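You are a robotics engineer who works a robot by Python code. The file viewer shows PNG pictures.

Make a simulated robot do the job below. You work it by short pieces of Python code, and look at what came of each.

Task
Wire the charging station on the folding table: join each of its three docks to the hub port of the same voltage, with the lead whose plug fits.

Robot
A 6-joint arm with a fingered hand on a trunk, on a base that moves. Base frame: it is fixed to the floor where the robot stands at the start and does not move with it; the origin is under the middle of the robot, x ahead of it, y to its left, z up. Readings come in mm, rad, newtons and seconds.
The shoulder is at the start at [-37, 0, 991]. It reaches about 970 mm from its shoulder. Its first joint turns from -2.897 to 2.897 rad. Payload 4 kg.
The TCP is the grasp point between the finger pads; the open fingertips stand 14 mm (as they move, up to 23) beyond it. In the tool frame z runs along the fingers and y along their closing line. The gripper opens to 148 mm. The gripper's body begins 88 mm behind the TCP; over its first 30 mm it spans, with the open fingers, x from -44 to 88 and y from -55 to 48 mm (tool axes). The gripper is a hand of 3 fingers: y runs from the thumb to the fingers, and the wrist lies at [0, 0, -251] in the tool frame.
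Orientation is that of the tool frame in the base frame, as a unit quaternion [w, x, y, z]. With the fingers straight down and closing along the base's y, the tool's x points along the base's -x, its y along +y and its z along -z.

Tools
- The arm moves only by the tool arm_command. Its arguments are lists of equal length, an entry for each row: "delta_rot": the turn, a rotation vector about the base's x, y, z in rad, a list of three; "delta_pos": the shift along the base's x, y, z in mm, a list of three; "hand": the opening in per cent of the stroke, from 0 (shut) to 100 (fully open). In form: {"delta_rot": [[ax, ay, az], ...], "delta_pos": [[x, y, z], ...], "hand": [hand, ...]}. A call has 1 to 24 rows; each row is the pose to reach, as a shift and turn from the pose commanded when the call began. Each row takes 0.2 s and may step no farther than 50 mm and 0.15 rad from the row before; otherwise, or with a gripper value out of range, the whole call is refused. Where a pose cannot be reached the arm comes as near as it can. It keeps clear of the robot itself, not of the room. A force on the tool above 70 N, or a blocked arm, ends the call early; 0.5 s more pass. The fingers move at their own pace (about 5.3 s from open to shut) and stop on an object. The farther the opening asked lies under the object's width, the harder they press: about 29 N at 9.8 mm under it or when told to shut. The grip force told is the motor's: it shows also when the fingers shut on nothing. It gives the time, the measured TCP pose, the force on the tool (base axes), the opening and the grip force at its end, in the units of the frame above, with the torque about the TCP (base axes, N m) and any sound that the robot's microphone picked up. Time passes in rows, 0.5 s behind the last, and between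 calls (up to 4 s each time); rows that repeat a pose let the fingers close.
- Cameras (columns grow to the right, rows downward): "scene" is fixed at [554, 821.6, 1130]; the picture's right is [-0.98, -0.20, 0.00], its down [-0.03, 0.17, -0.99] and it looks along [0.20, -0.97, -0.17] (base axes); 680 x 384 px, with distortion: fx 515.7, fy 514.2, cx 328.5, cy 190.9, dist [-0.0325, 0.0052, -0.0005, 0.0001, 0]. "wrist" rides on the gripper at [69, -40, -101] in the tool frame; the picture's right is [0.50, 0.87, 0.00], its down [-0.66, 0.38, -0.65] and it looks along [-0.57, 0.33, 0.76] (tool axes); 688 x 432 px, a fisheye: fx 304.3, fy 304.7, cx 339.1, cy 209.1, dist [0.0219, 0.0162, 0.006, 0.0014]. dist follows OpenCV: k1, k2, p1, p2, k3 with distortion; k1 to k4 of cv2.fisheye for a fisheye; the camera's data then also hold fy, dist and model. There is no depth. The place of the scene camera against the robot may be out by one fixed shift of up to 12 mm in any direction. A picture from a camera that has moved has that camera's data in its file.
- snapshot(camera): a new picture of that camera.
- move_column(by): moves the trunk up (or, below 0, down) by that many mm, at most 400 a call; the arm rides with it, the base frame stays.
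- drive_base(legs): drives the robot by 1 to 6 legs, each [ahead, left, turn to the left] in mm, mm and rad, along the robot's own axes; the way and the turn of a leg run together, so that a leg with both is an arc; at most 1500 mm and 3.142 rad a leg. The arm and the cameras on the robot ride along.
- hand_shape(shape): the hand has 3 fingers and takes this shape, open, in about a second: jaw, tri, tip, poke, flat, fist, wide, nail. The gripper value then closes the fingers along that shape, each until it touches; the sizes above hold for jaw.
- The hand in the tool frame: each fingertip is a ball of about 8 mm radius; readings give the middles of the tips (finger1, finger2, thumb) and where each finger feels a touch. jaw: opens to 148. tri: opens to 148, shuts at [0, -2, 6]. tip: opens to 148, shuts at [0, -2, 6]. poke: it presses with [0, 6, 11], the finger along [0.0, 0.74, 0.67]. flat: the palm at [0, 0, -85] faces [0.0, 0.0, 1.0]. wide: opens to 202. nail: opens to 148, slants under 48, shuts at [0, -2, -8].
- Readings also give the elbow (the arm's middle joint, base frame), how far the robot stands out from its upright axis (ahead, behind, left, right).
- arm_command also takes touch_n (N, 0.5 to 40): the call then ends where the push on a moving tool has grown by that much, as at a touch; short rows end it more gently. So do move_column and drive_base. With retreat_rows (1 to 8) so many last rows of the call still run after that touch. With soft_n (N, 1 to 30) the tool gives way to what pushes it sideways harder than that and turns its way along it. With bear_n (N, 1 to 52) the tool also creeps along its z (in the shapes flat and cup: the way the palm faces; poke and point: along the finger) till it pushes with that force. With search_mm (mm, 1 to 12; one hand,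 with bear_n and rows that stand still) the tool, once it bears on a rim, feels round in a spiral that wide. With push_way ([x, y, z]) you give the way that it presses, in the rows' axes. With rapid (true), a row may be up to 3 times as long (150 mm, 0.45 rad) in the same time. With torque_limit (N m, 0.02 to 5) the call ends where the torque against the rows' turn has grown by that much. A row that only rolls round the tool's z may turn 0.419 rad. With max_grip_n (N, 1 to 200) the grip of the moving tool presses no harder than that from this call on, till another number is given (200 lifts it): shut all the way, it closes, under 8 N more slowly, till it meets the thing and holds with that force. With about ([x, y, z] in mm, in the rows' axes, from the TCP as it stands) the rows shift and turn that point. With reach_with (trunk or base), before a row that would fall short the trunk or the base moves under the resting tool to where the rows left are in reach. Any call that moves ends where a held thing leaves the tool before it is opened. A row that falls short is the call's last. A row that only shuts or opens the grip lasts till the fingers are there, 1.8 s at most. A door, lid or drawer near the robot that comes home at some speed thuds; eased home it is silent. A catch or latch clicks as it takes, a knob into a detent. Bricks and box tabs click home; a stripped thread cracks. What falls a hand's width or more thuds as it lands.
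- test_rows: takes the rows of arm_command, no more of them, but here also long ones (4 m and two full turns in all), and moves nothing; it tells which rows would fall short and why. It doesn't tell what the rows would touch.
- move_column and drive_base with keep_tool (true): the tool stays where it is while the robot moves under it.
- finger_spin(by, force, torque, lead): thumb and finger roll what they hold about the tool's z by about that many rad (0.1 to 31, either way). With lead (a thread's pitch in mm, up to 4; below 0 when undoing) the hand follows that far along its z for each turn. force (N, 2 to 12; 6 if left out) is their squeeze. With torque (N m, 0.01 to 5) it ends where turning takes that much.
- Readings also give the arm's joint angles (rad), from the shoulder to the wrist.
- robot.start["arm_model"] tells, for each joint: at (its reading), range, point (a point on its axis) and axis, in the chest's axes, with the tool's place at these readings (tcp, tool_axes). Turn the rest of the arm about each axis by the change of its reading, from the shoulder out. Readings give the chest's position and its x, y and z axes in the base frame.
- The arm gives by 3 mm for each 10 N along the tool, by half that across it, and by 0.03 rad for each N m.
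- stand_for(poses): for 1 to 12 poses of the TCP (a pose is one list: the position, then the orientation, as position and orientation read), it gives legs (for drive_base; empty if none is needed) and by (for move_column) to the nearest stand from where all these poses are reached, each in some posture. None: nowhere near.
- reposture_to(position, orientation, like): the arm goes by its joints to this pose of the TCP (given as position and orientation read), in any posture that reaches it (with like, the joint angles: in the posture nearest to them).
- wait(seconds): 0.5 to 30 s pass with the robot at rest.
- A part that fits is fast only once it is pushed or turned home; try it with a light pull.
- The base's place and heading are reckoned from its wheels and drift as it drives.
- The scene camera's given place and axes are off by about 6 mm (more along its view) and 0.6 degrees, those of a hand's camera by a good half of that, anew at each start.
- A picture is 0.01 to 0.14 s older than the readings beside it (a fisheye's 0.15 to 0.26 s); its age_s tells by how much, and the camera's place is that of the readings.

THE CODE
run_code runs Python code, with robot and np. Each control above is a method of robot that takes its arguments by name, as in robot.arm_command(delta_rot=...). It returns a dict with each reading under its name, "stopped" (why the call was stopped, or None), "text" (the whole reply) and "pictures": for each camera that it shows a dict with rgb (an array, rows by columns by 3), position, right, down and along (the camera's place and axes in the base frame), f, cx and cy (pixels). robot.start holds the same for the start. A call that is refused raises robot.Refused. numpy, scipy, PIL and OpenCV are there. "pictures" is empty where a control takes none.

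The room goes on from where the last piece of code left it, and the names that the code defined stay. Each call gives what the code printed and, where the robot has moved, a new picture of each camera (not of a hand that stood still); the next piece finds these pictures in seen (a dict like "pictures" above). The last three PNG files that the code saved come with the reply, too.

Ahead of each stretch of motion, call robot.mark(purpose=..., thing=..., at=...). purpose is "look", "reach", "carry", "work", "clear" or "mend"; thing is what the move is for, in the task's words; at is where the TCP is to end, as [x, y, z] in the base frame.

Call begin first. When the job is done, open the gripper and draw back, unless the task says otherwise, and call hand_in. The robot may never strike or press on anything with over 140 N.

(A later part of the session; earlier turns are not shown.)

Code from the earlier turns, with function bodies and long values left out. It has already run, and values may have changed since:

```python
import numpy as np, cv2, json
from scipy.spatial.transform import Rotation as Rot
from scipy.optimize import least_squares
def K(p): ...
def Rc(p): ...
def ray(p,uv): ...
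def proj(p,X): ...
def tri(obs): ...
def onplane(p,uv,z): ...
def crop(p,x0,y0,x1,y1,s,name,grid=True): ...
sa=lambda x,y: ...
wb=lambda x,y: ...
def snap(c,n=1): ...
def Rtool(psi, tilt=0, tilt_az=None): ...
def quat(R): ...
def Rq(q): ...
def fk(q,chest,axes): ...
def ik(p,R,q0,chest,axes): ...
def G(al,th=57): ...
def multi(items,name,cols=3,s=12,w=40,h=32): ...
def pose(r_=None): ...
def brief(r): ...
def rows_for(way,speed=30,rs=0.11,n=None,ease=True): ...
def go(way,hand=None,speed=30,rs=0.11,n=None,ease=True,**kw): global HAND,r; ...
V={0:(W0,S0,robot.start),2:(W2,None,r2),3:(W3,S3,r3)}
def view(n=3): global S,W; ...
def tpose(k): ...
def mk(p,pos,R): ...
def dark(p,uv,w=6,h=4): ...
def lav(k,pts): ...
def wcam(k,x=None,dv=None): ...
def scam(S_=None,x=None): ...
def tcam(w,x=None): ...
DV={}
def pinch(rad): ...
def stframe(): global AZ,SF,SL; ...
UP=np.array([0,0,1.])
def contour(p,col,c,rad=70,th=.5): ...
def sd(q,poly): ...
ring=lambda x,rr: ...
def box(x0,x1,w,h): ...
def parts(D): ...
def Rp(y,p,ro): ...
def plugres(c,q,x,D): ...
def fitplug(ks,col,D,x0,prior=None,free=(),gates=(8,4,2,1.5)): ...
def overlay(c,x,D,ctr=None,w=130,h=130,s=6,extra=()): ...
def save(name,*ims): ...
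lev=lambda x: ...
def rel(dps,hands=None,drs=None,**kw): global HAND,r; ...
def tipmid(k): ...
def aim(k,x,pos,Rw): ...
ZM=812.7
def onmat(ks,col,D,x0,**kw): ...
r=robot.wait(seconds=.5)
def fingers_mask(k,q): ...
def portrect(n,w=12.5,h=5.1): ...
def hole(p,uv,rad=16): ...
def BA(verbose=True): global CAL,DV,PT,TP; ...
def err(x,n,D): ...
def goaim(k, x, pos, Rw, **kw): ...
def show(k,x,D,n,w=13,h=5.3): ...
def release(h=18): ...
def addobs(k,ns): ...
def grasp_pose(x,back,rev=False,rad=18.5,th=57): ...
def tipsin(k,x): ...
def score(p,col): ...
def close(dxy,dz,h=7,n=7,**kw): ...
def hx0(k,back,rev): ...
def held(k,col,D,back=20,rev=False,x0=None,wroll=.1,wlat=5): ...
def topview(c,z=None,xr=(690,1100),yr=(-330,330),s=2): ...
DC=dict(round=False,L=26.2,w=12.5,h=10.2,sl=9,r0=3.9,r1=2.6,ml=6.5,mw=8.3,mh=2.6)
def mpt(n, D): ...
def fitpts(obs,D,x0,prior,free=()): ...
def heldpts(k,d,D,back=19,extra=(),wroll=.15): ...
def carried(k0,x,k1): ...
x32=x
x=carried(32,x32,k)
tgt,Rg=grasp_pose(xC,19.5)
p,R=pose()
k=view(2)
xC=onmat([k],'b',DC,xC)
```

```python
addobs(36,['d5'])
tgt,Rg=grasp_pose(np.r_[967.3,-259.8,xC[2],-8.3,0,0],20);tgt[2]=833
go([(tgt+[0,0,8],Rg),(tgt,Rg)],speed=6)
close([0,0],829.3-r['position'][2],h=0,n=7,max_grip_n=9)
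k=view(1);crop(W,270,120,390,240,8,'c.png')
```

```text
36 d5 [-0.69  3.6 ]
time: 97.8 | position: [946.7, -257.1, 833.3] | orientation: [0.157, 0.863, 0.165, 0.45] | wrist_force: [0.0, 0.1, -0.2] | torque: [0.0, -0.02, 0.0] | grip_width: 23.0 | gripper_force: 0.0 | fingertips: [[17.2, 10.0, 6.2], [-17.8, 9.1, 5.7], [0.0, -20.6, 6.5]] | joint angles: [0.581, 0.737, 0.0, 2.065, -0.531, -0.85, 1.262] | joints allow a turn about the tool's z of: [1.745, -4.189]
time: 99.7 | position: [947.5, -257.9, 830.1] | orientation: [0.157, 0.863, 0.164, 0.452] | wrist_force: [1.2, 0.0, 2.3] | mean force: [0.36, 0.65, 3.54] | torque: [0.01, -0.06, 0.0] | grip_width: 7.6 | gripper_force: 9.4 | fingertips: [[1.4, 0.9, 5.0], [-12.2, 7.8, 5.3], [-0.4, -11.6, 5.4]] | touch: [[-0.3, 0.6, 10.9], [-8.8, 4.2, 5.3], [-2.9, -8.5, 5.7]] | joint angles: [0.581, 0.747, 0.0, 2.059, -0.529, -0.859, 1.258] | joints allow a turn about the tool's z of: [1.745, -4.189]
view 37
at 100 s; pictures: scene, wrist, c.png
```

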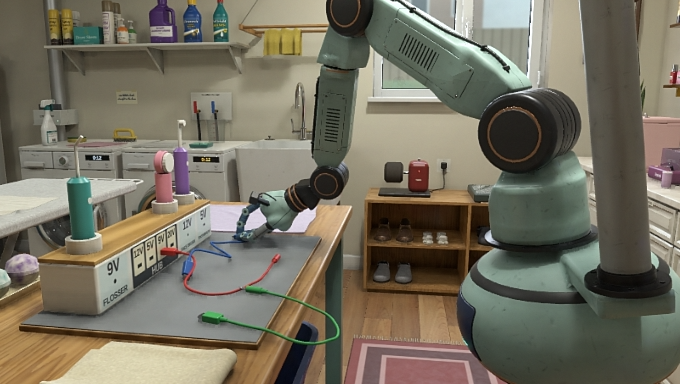

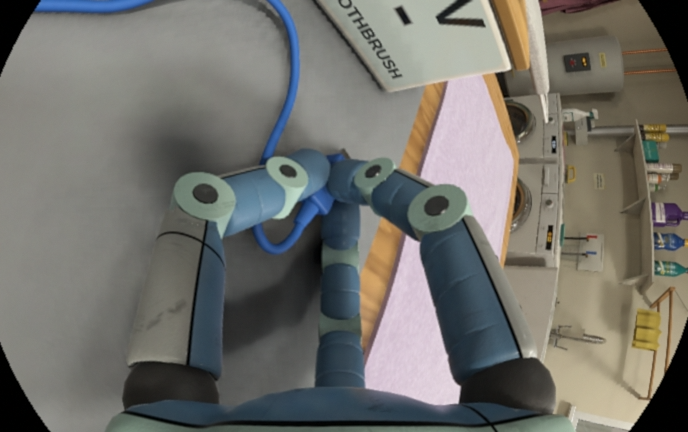

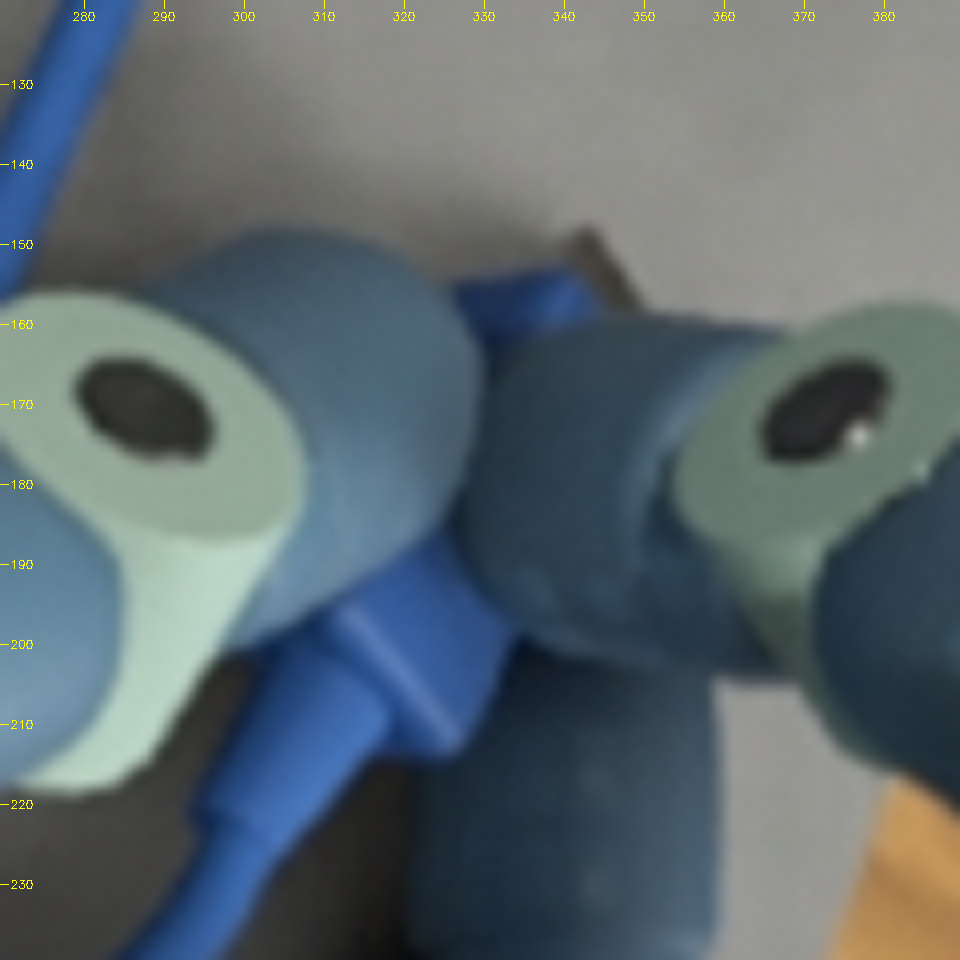

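```python
addobs(34,['d5']);BA(False)
x=heldpts(37,dict(RLT=(311.5,195.5),FLT=(340,153),RRT=(326.5,214.3),FLB=(326,155),MLT=(343.3,147.7),SRE=(298.5,222.5)),DC)
robot.mark(purpose='carry',thing='blue lead, dock plug to the 5V toothbrush dock',at=[995,-228,865])
x[4]-=2
goal=aim(37,x,PT['d5']-SF*12+UP*.8,Rp(AZ,0,x[5]*.5));print(goal[0])
p,R=pose()
go([(p+[8,4,18],R),(goal[0]-SF*10,goal[1]),goal],speed=8)
k=view(3);crop(W,285,115,385,235,9,'c.png');x=carried(37,x,k);err(x,'d5',DC);show(k,x,DC,'d5',9.2,3.4)
```

```text
34 d5 [ 1.23 -0.23]
cal [-1.75  2.35  1.46] [-0.36  0.04  0.06] [-8.06 -3.67  1.14] [-0.5   0.81  0.26] rms 0.74 AZ 2.51
fit [ 965.96 -261.41  819.05   -7.83    0.79   -0.05] res [-0.7  0.5  0.3  0.6 -0.5 -0.1 -0.5  0.2  0.3 -0.2  1.2 -0.7 -0.5 -0.   0.   0. ]
tips in plug frame [[-13.5, 1.0, 9.7], [-18.0, -11.7, 2.6], [-17.4, 11.0, 3.0]]
[ 995.99 -227.82  863.55]
time: 102.4 | position: [995.6, -227.3, 862.7] | orientation: [0.117, 0.839, 0.238, 0.475] | wrist_force: [-0.2, 0.9, 0.2] | torque: [-0.01, 0.04, 0.01] | grip_width: 7.7 | gripper_force: 6.2 | fingertips: [[0.2, 1.3, 3.5], [-11.6, 9.1, 5.9], [0.5, -12.2, 5.8]] | touch: [[-3.4, -1.8, 7.4], [-9.1, 3.2, 6.2], [-3.5, -8.0, 4.7]] | joint angles: [0.552, 0.717, 0.0, 1.943, -0.764, -0.801, 1.403] | joints allow a turn about the tool's z of: [1.571, -4.363]
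view 38
tip vs port: ahead -4.64 left -0.08 up 0.16 | yaw -0.2 pitch 0.2 roll 0.1
at 102 s; pictures: scene, wrist, c.png, a.png
```

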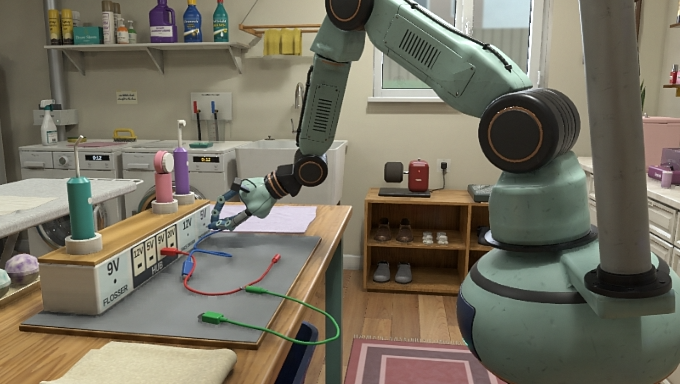

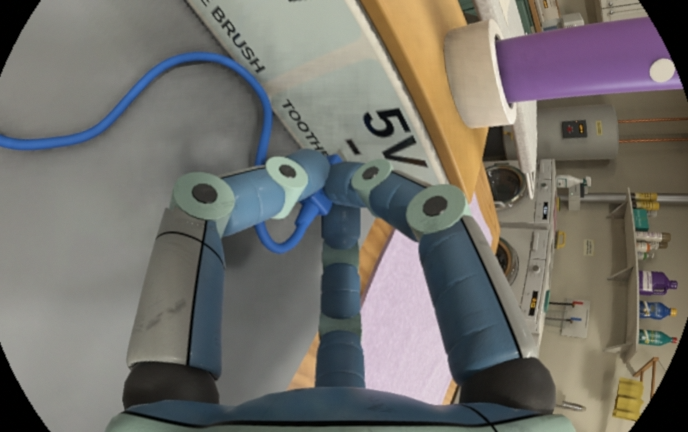

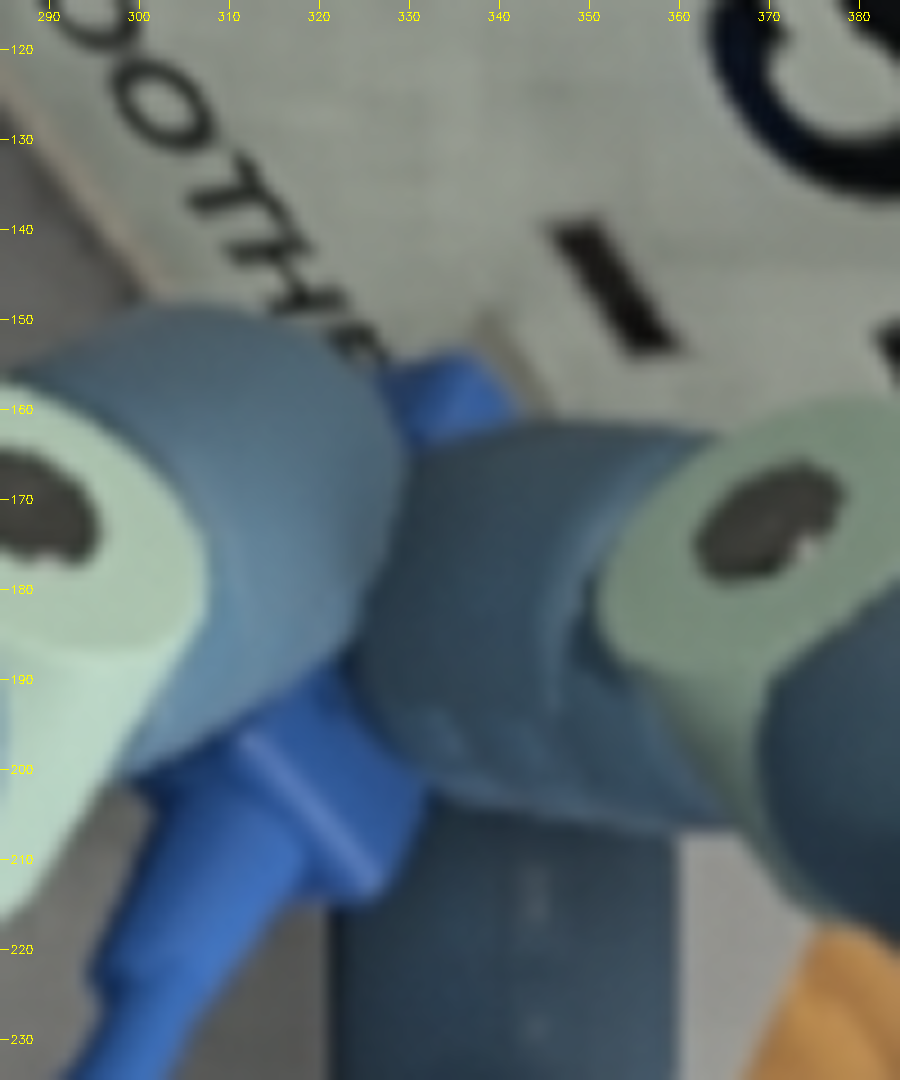

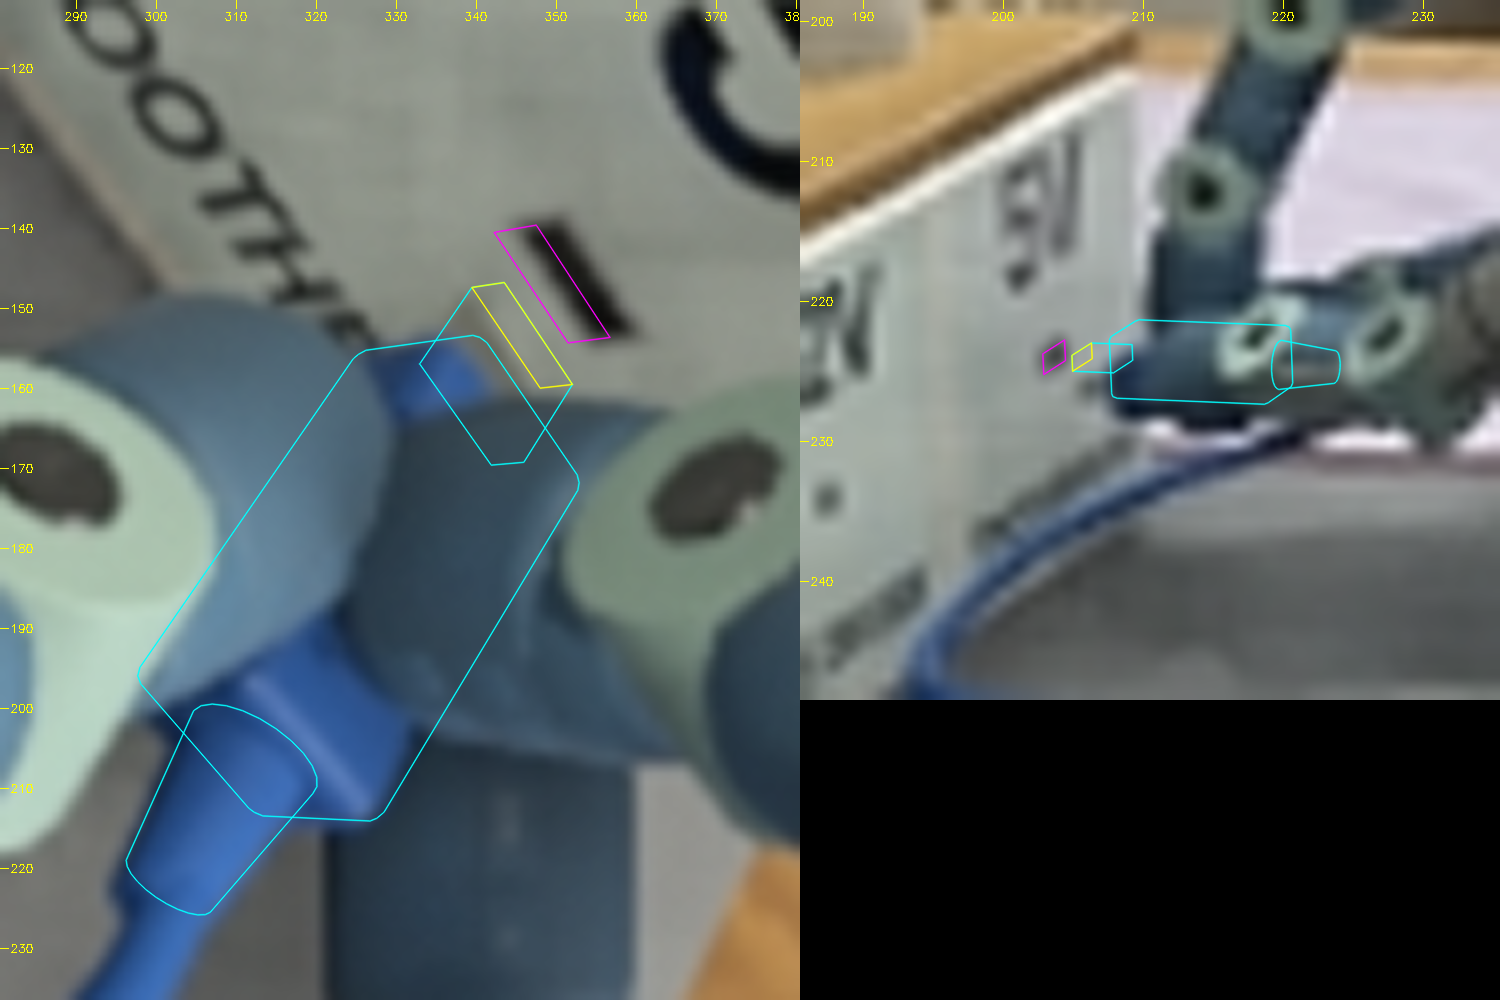

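```python
def lock(k,ns):
    # correct this view's pose (mostly position) so that the known ports fall on their holes
    DV.pop(k,None);c=wcam(k);hs={n:hole(V[k][0],proj(c,PT[n]),20 if n[0]=='h' else 11) if not isinstance(ns,dict) else np.array(ns[n]) for n in ns}
    print({n:hs[n]-proj(c,PT[n]) for n in ns})
    f=lambda d:np.concatenate([(proj(wcam(k,None,d),PT[n])-hs[n])/.15 for n in ns]+[d/([.7]*3+[.0015]*3)])
    DV[k]=least_squares(f,np.zeros(6)).x
lock(38,['d5'])
x=heldpts(38,dict(RLT=(310.7,196),FLT=(336,153.8),RRT=(326.7,215),MLT=(339.2,149.3),SRE=(299.5,224.5)),DC,extra=[(scam(S),dict(MCC=(206,225.5),FLB=(208,228.2)))]);err(x,'d5',DC)
x38=x
goaim(38,x,PT['d5']-SF*9,Rp(AZ,0.5,x[5]*.4),speed=3)
k=view(4);lock(k,['d5']);x=carried(38,x38,k);err(x,'d5',DC);show(k,x,DC,'d5',9.2,3.4);crop(W,285,125,385,235,9,'c.png')
```

```text
{'d5': array([ 3.24, -0.45])}
fit [1013.9  -227.69  849.41    2.57   -2.24   -2.46] res [-0.6  0.7  0.4  0.7 -0.4 -0.2 -0.2 -0.2  1.  -0.9  0.3 -0.   0.6  0.1 -0.5 -0.2  0.1 -0.1]
tips in plug frame [[-15.2, -0.3, 10.5], [-16.4, -12.6, 3.2], [-16.2, 11.9, 4.3]]
tip vs port: ahead -6.23 left 0.50 up -3.15 | yaw 0.1 pitch -2.2 roll -2.5
time: 103.1 | position: [1000.4, -228.1, 864.9] | orientation: [0.112, 0.829, 0.23, 0.497] | wrist_force: [-0.1, 0.1, -0.3] | torque: [0.01, -0.04, -0.02] | grip_width: 7.8 | gripper_force: 6.8 | fingertips: [[0.2, 1.3, 3.5], [-11.6, 9.1, 5.9], [0.5, -12.2, 5.8]] | touch: [[-2.7, -1.9, 6.8], [-8.4, 2.6, 5.5], [-2.2, -7.3, 5.2]] | joint angles: [0.559, 0.737, 0.0, 1.936, -0.757, -0.86, 1.408] | joints allow a turn about the tool's z of: [1.571, -4.363]
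view 39
{'d5': array([ 4.65, -2.  ])}
tip vs port: ahead -2.60 left 0.15 up -1.24 | yaw 0.2 pitch 0.4 roll -1.2
at 103 s; pictures: scene, wrist, a.png, c.png
```

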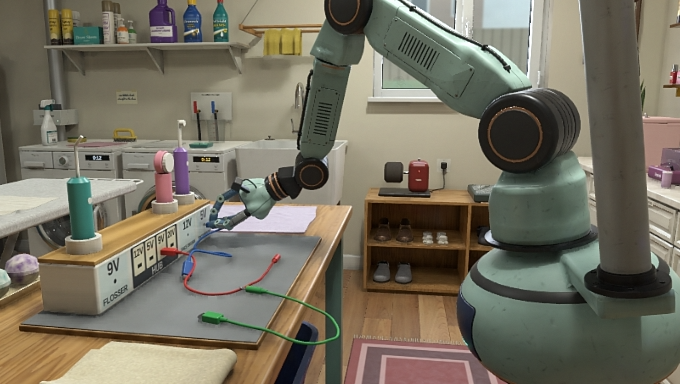

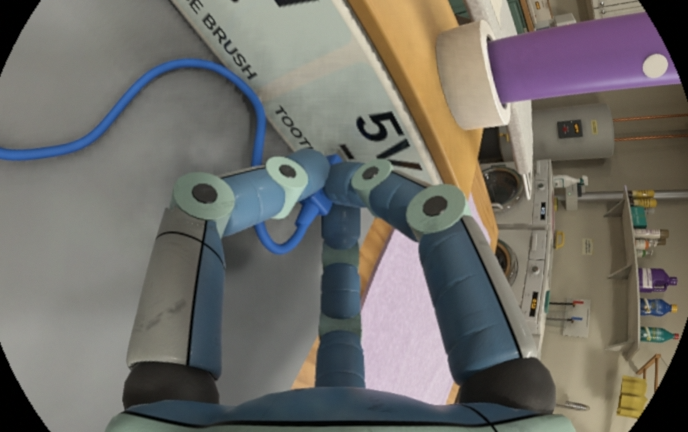

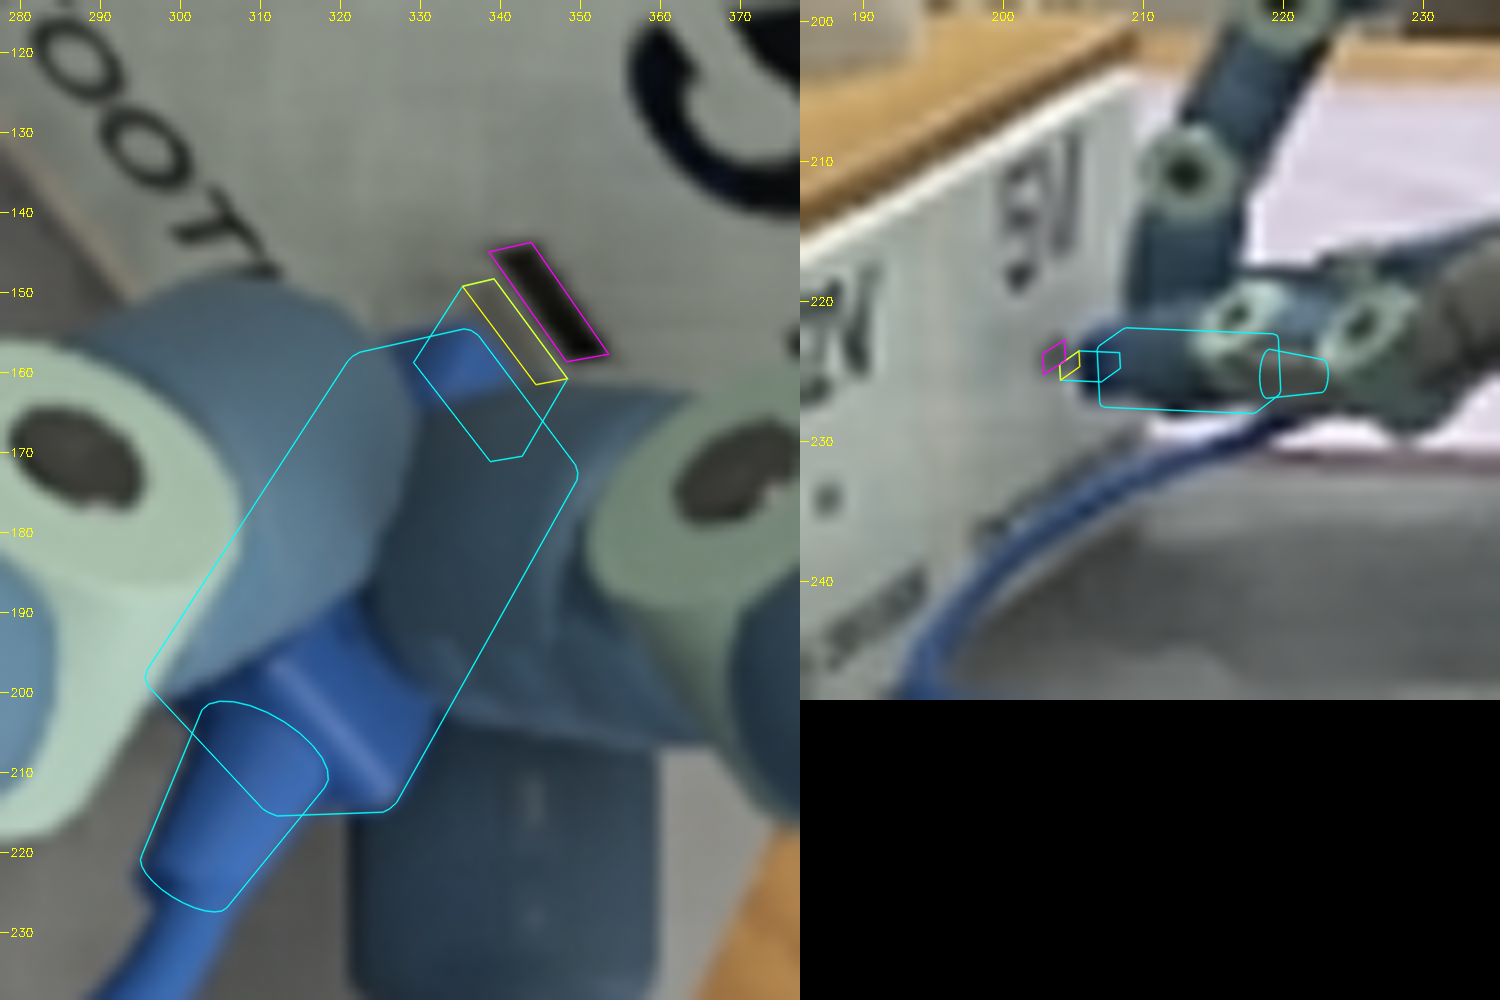

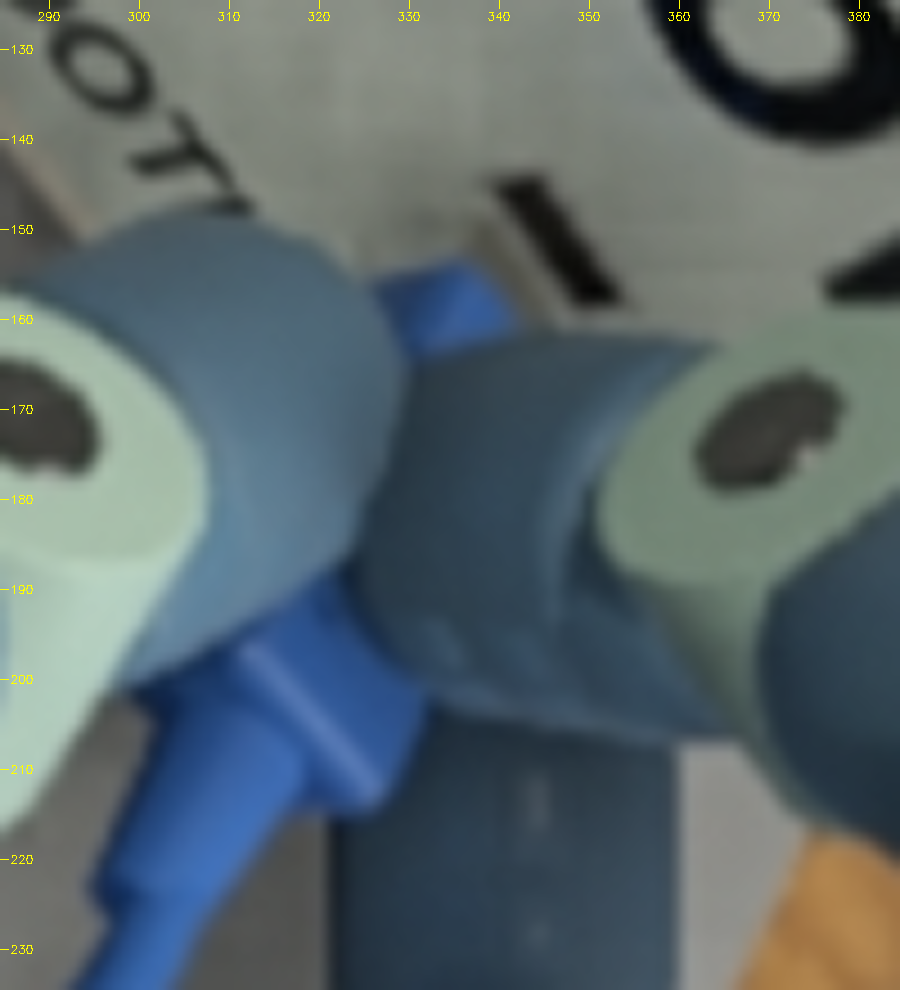

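```python
k=view(4);lock(k,['d5']);x=carried(38,x38,k);err(x,'d5',DC);show(k,x,DC,'d5',9.2,3.4);crop(W,285,125,385,235,9,'c.png');print(W['age_s'],W['position'],V[k-1][0]['position'])
```

```text
view 40
{'d5': array([ 4.66, -2.  ])}
tip vs port: ahead -2.61 left 0.16 up -1.24 | yaw 0.2 pitch 0.4 roll -1.2
0.239 [ 928.7 -163.7  948.7] [ 928.7 -163.7  948.7]
at 103 s; pictures: a.png, c.png
```

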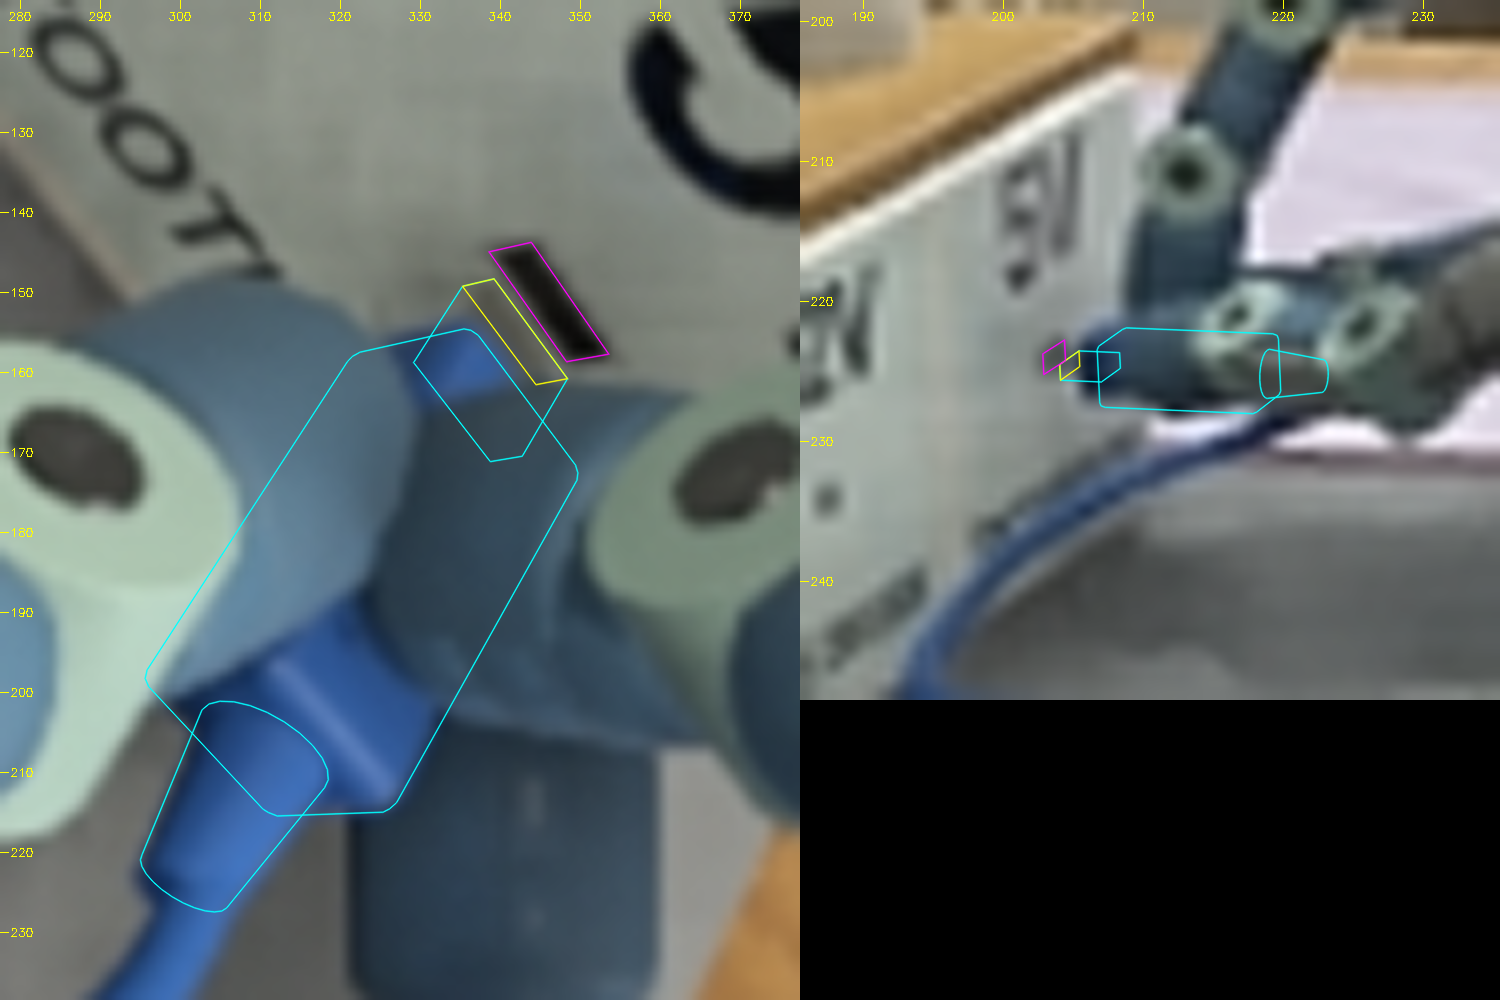

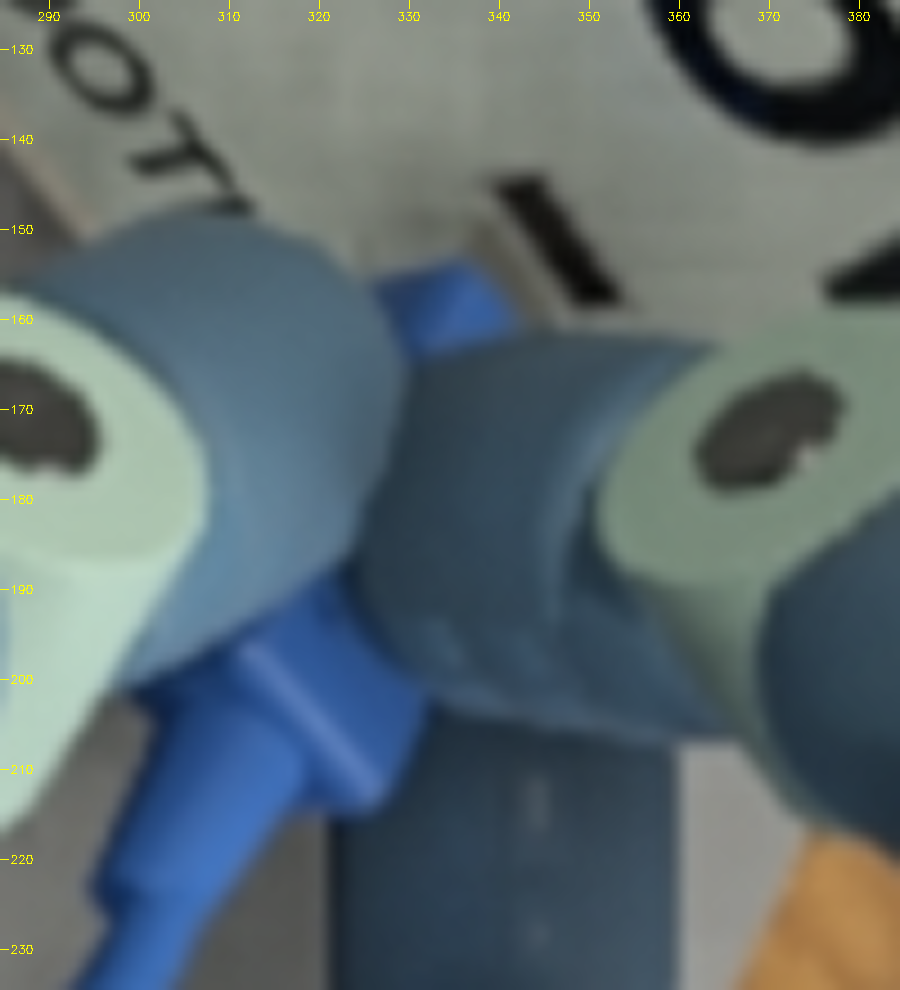

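```python
def rest(n=3):
    global r
    r=robot.wait(seconds=.5);brief(r);return view(n)
k=rest();x=carried(38,x38,k);err(x,'d5',DC);show(k,x,DC,'d5',9.2,3.4);crop(W,315,135,365,175,20,'c.png')
```

```text
time: 103.6 | position: [1000.4, -228.1, 864.7] | orientation: [0.112, 0.829, 0.23, 0.497] | wrist_force: [-0.5, -0.1, 1.0] | mean force: [-0.41, 0.03, 0.45] | torque: [0.02, 0.01, -0.02] | grip_width: 7.8 | gripper_force: 6.4 | fingertips: [[0.2, 1.3, 3.5], [-12.1, 7.2, 5.2], [0.5, -12.2, 5.8]] | touch: [[-4.1, -0.5, 7.6], [-9.1, 2.9, 5.5], [-2.8, -8.6, 4.5]] | joint angles: [0.559, 0.738, 0.0, 1.936, -0.757, -0.86, 1.407]
view 41
tip vs port: ahead -1.15 left -0.33 up 0.33 | yaw 0.2 pitch 0.4 roll -1.2
at 104 s; pictures: scene, wrist, a.png, c.png
```

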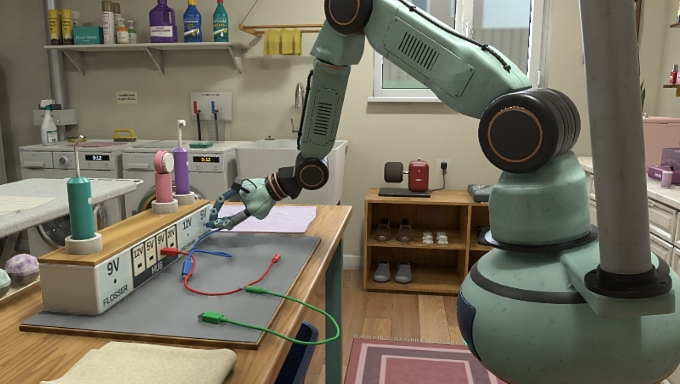

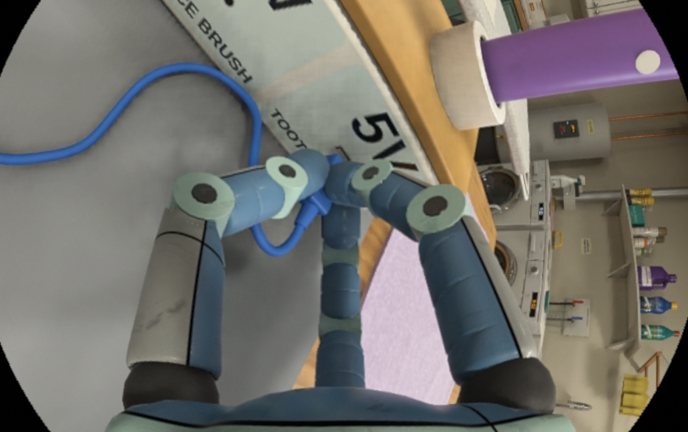

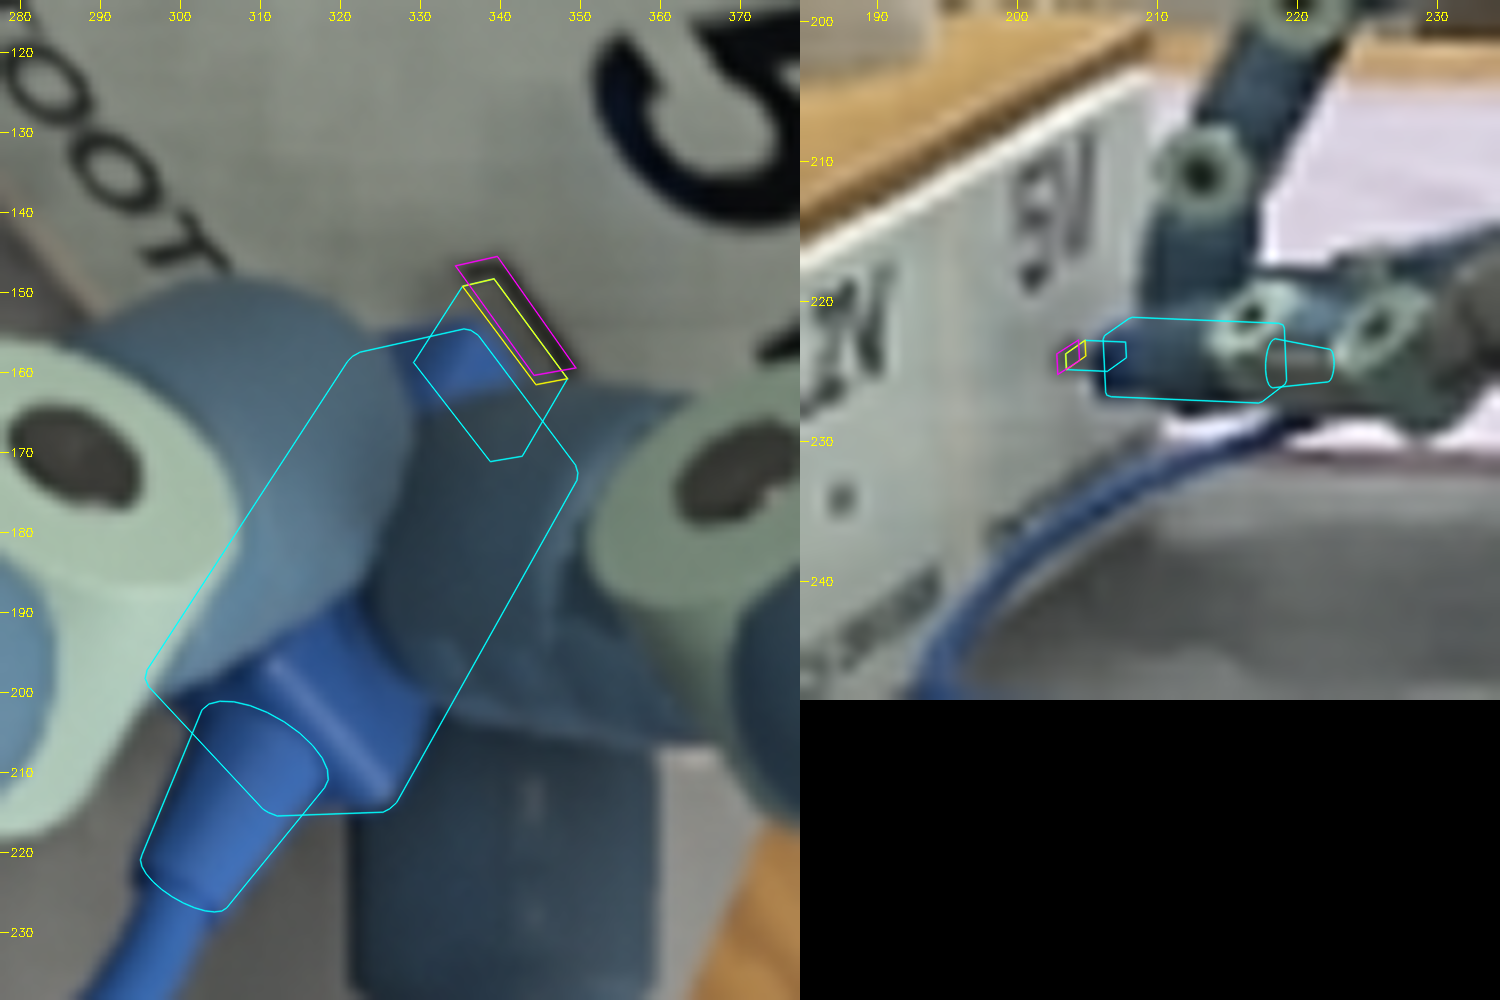

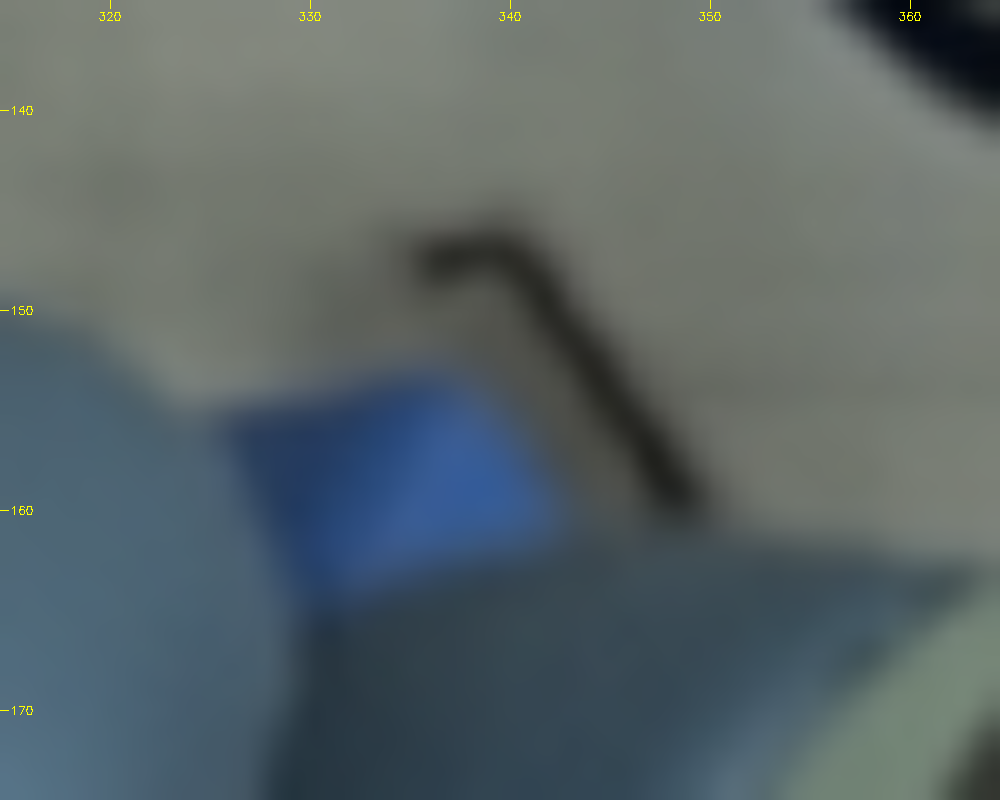

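```python
robot.mark(purpose='work',thing='blue lead, dock plug into the 5V toothbrush dock',at=(pose()[0]+SF*7).tolist())
rel([SF*d+UP*.2 for d in [1,2,3,4,5,6,7,8,9,10]],touch_n=9)
k=rest(2);x=carried(38,x38,k);err(x,'d5',DC);show(k,x,DC,'d5',9.2,3.4);crop(W,285,125,385,235,9,'c.png')
```

```text
time: 106.3 | position: [1009.9, -226.3, 866.4] | orientation: [0.112, 0.829, 0.23, 0.497] | wrist_force: [0.5, -0.3, -0.1] | torque: [-0.02, -0.01, 0.0] | grip_width: 0.1 | gripper_force: 6.1 | fingertips: [[1.3, 3.0, 4.8], [-12.1, 7.2, 5.2], [-0.6, -8.4, 7.4]] | touch: [-, [-9.4, 4.3, 8.2], -] | joint angles: [0.546, 0.744, 0.0, 1.908, -0.756, -0.841, 1.422] | joints allow a turn about the tool's z of: [1.571, -4.363] | stopped in row 10: the held thing left the tool; the commanded pose is now the measured one
time: 106.9 | position: [1009.6, -226.8, 866.3] | orientation: [0.113, 0.83, 0.23, 0.496] | wrist_force: [0.3, -1.6, -0.2] | mean force: [-0.6, -0.65, 0.49] | torque: [-0.06, -0.02, -0.02] | grip_width: 1.3 | gripper_force: 4.3 | fingertips: [[0.1, 3.4, 4.8], [-11.2, 6.4, 5.9], [0.1, -9.2, 5.8]] | joint angles: [0.548, 0.744, 0.0, 1.908, -0.756, -0.841, 1.422]
view 42
tip vs port: ahead 8.47 left 0.10 up 1.48 | yaw 0.1 pitch 0.4 roll -1.3
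at 107 s; pictures: scene, wrist, a.png, c.png
```

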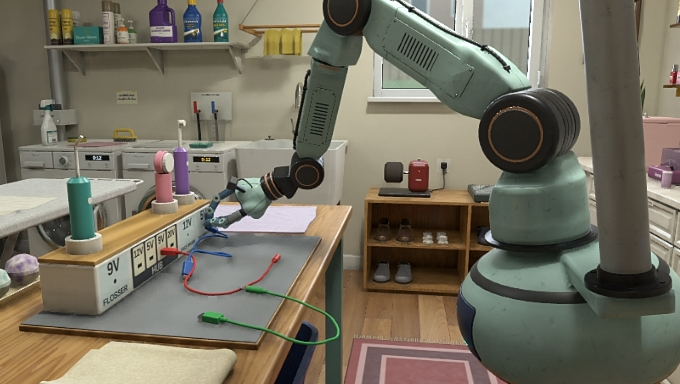

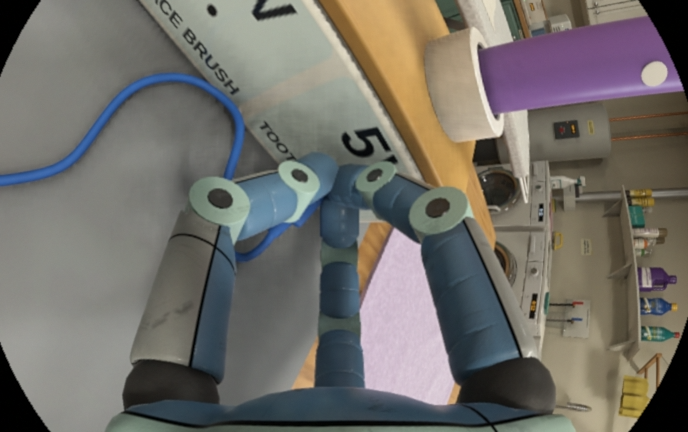

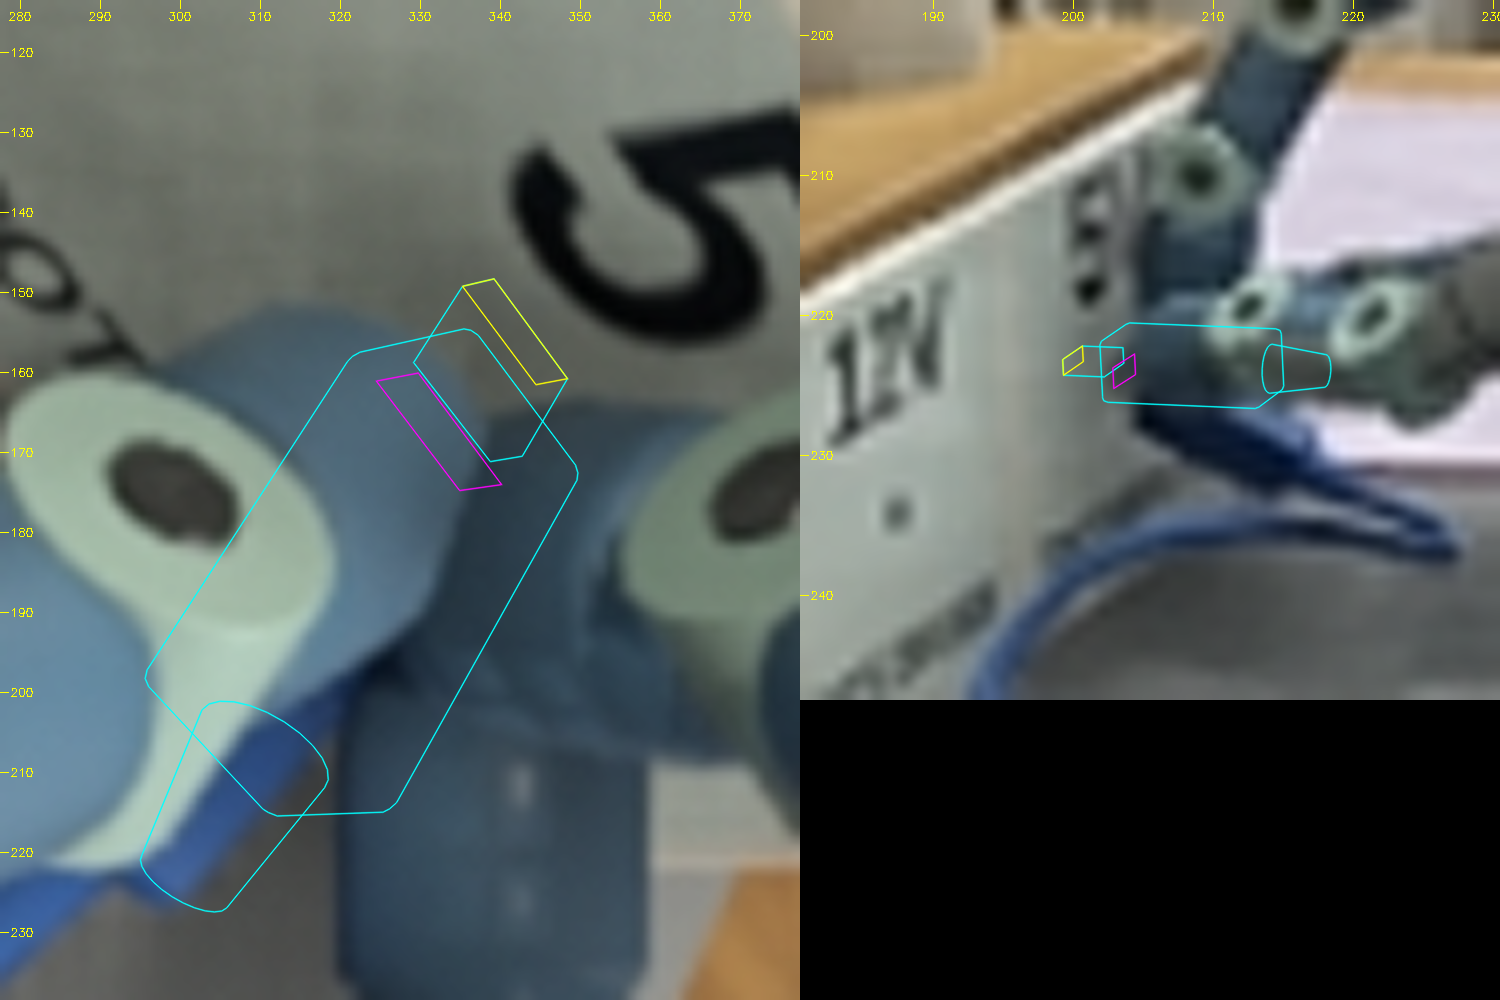

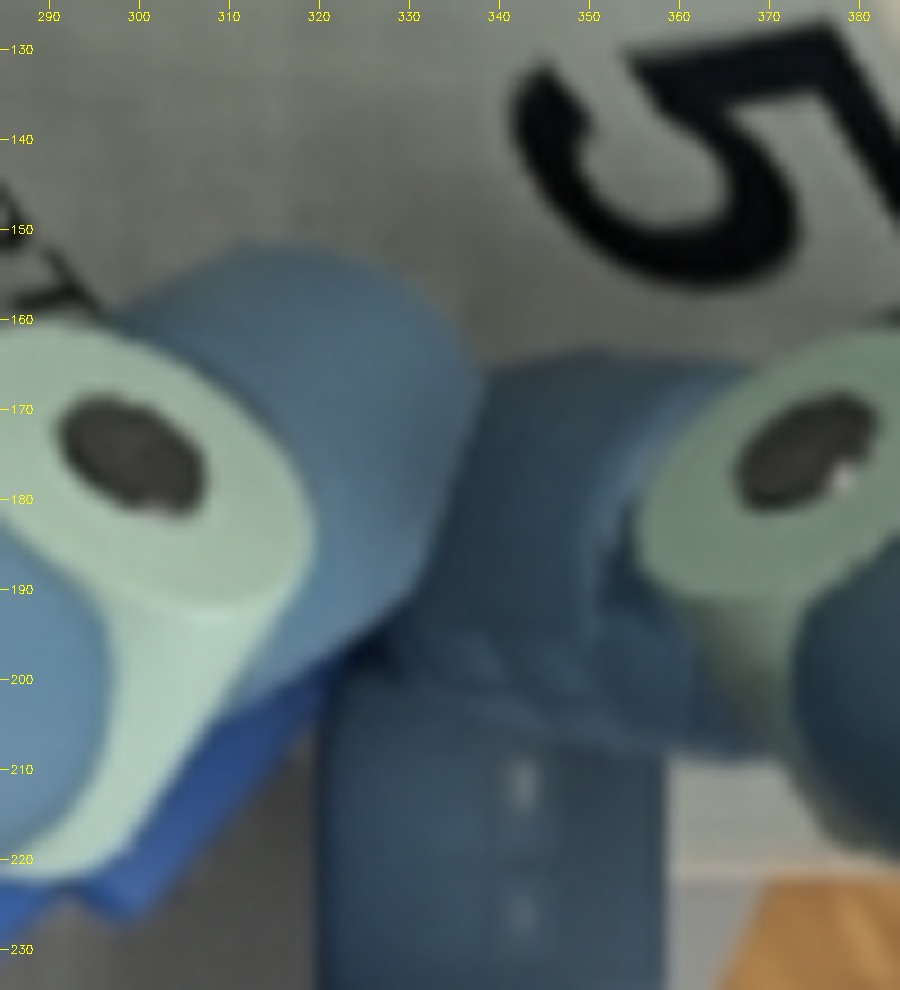

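```python
robot.mark(purpose='mend',thing='blue lead, dock plug',at=[997,-228,868])
p,R=pose()
go([(p+[-3,0,3],R),(p+[-14,-.6,3],G(AZ,70))],hand=17,speed=4,rs=.05)
k=rest(3);crop(W,260,125,380,245,8,'c.png');crop(S,185,200,245,250,16,'b.png')
```

```text
time: 108.4 | position: [995.4, -228.9, 868.3] | orientation: [0.138, 0.786, 0.228, 0.558] | wrist_force: [-0.2, -0.1, -0.1] | torque: [-0.03, -0.02, 0.01] | grip_width: 24.0 | gripper_force: 0.0 | fingertips: [[17.9, 10.1, 5.8], [-18.5, 10.5, 5.5], [0.2, -19.4, 6.1]] | joint angles: [0.574, 0.801, 0.0, 1.967, -0.672, -1.084, 1.274] | joints allow a turn about the tool's z of: [1.745, -4.189]
time: 108.9 | position: [995.4, -228.9, 868.4] | orientation: [0.138, 0.786, 0.229, 0.558] | wrist_force: [-0.8, -0.8, 0.0] | mean force: [0.22, 0.03, 0.1] | torque: [-0.02, -0.03, 0.0] | grip_width: 24.0 | gripper_force: 0.0 | fingertips: [[17.9, 10.1, 5.8], [-18.5, 10.5, 5.5], [0.2, -19.4, 6.1]] | joint angles: [0.574, 0.801, 0.0, 1.967, -0.674, -1.084, 1.276]
view 43
at 109 s; pictures: scene, wrist, c.png, b.png
```

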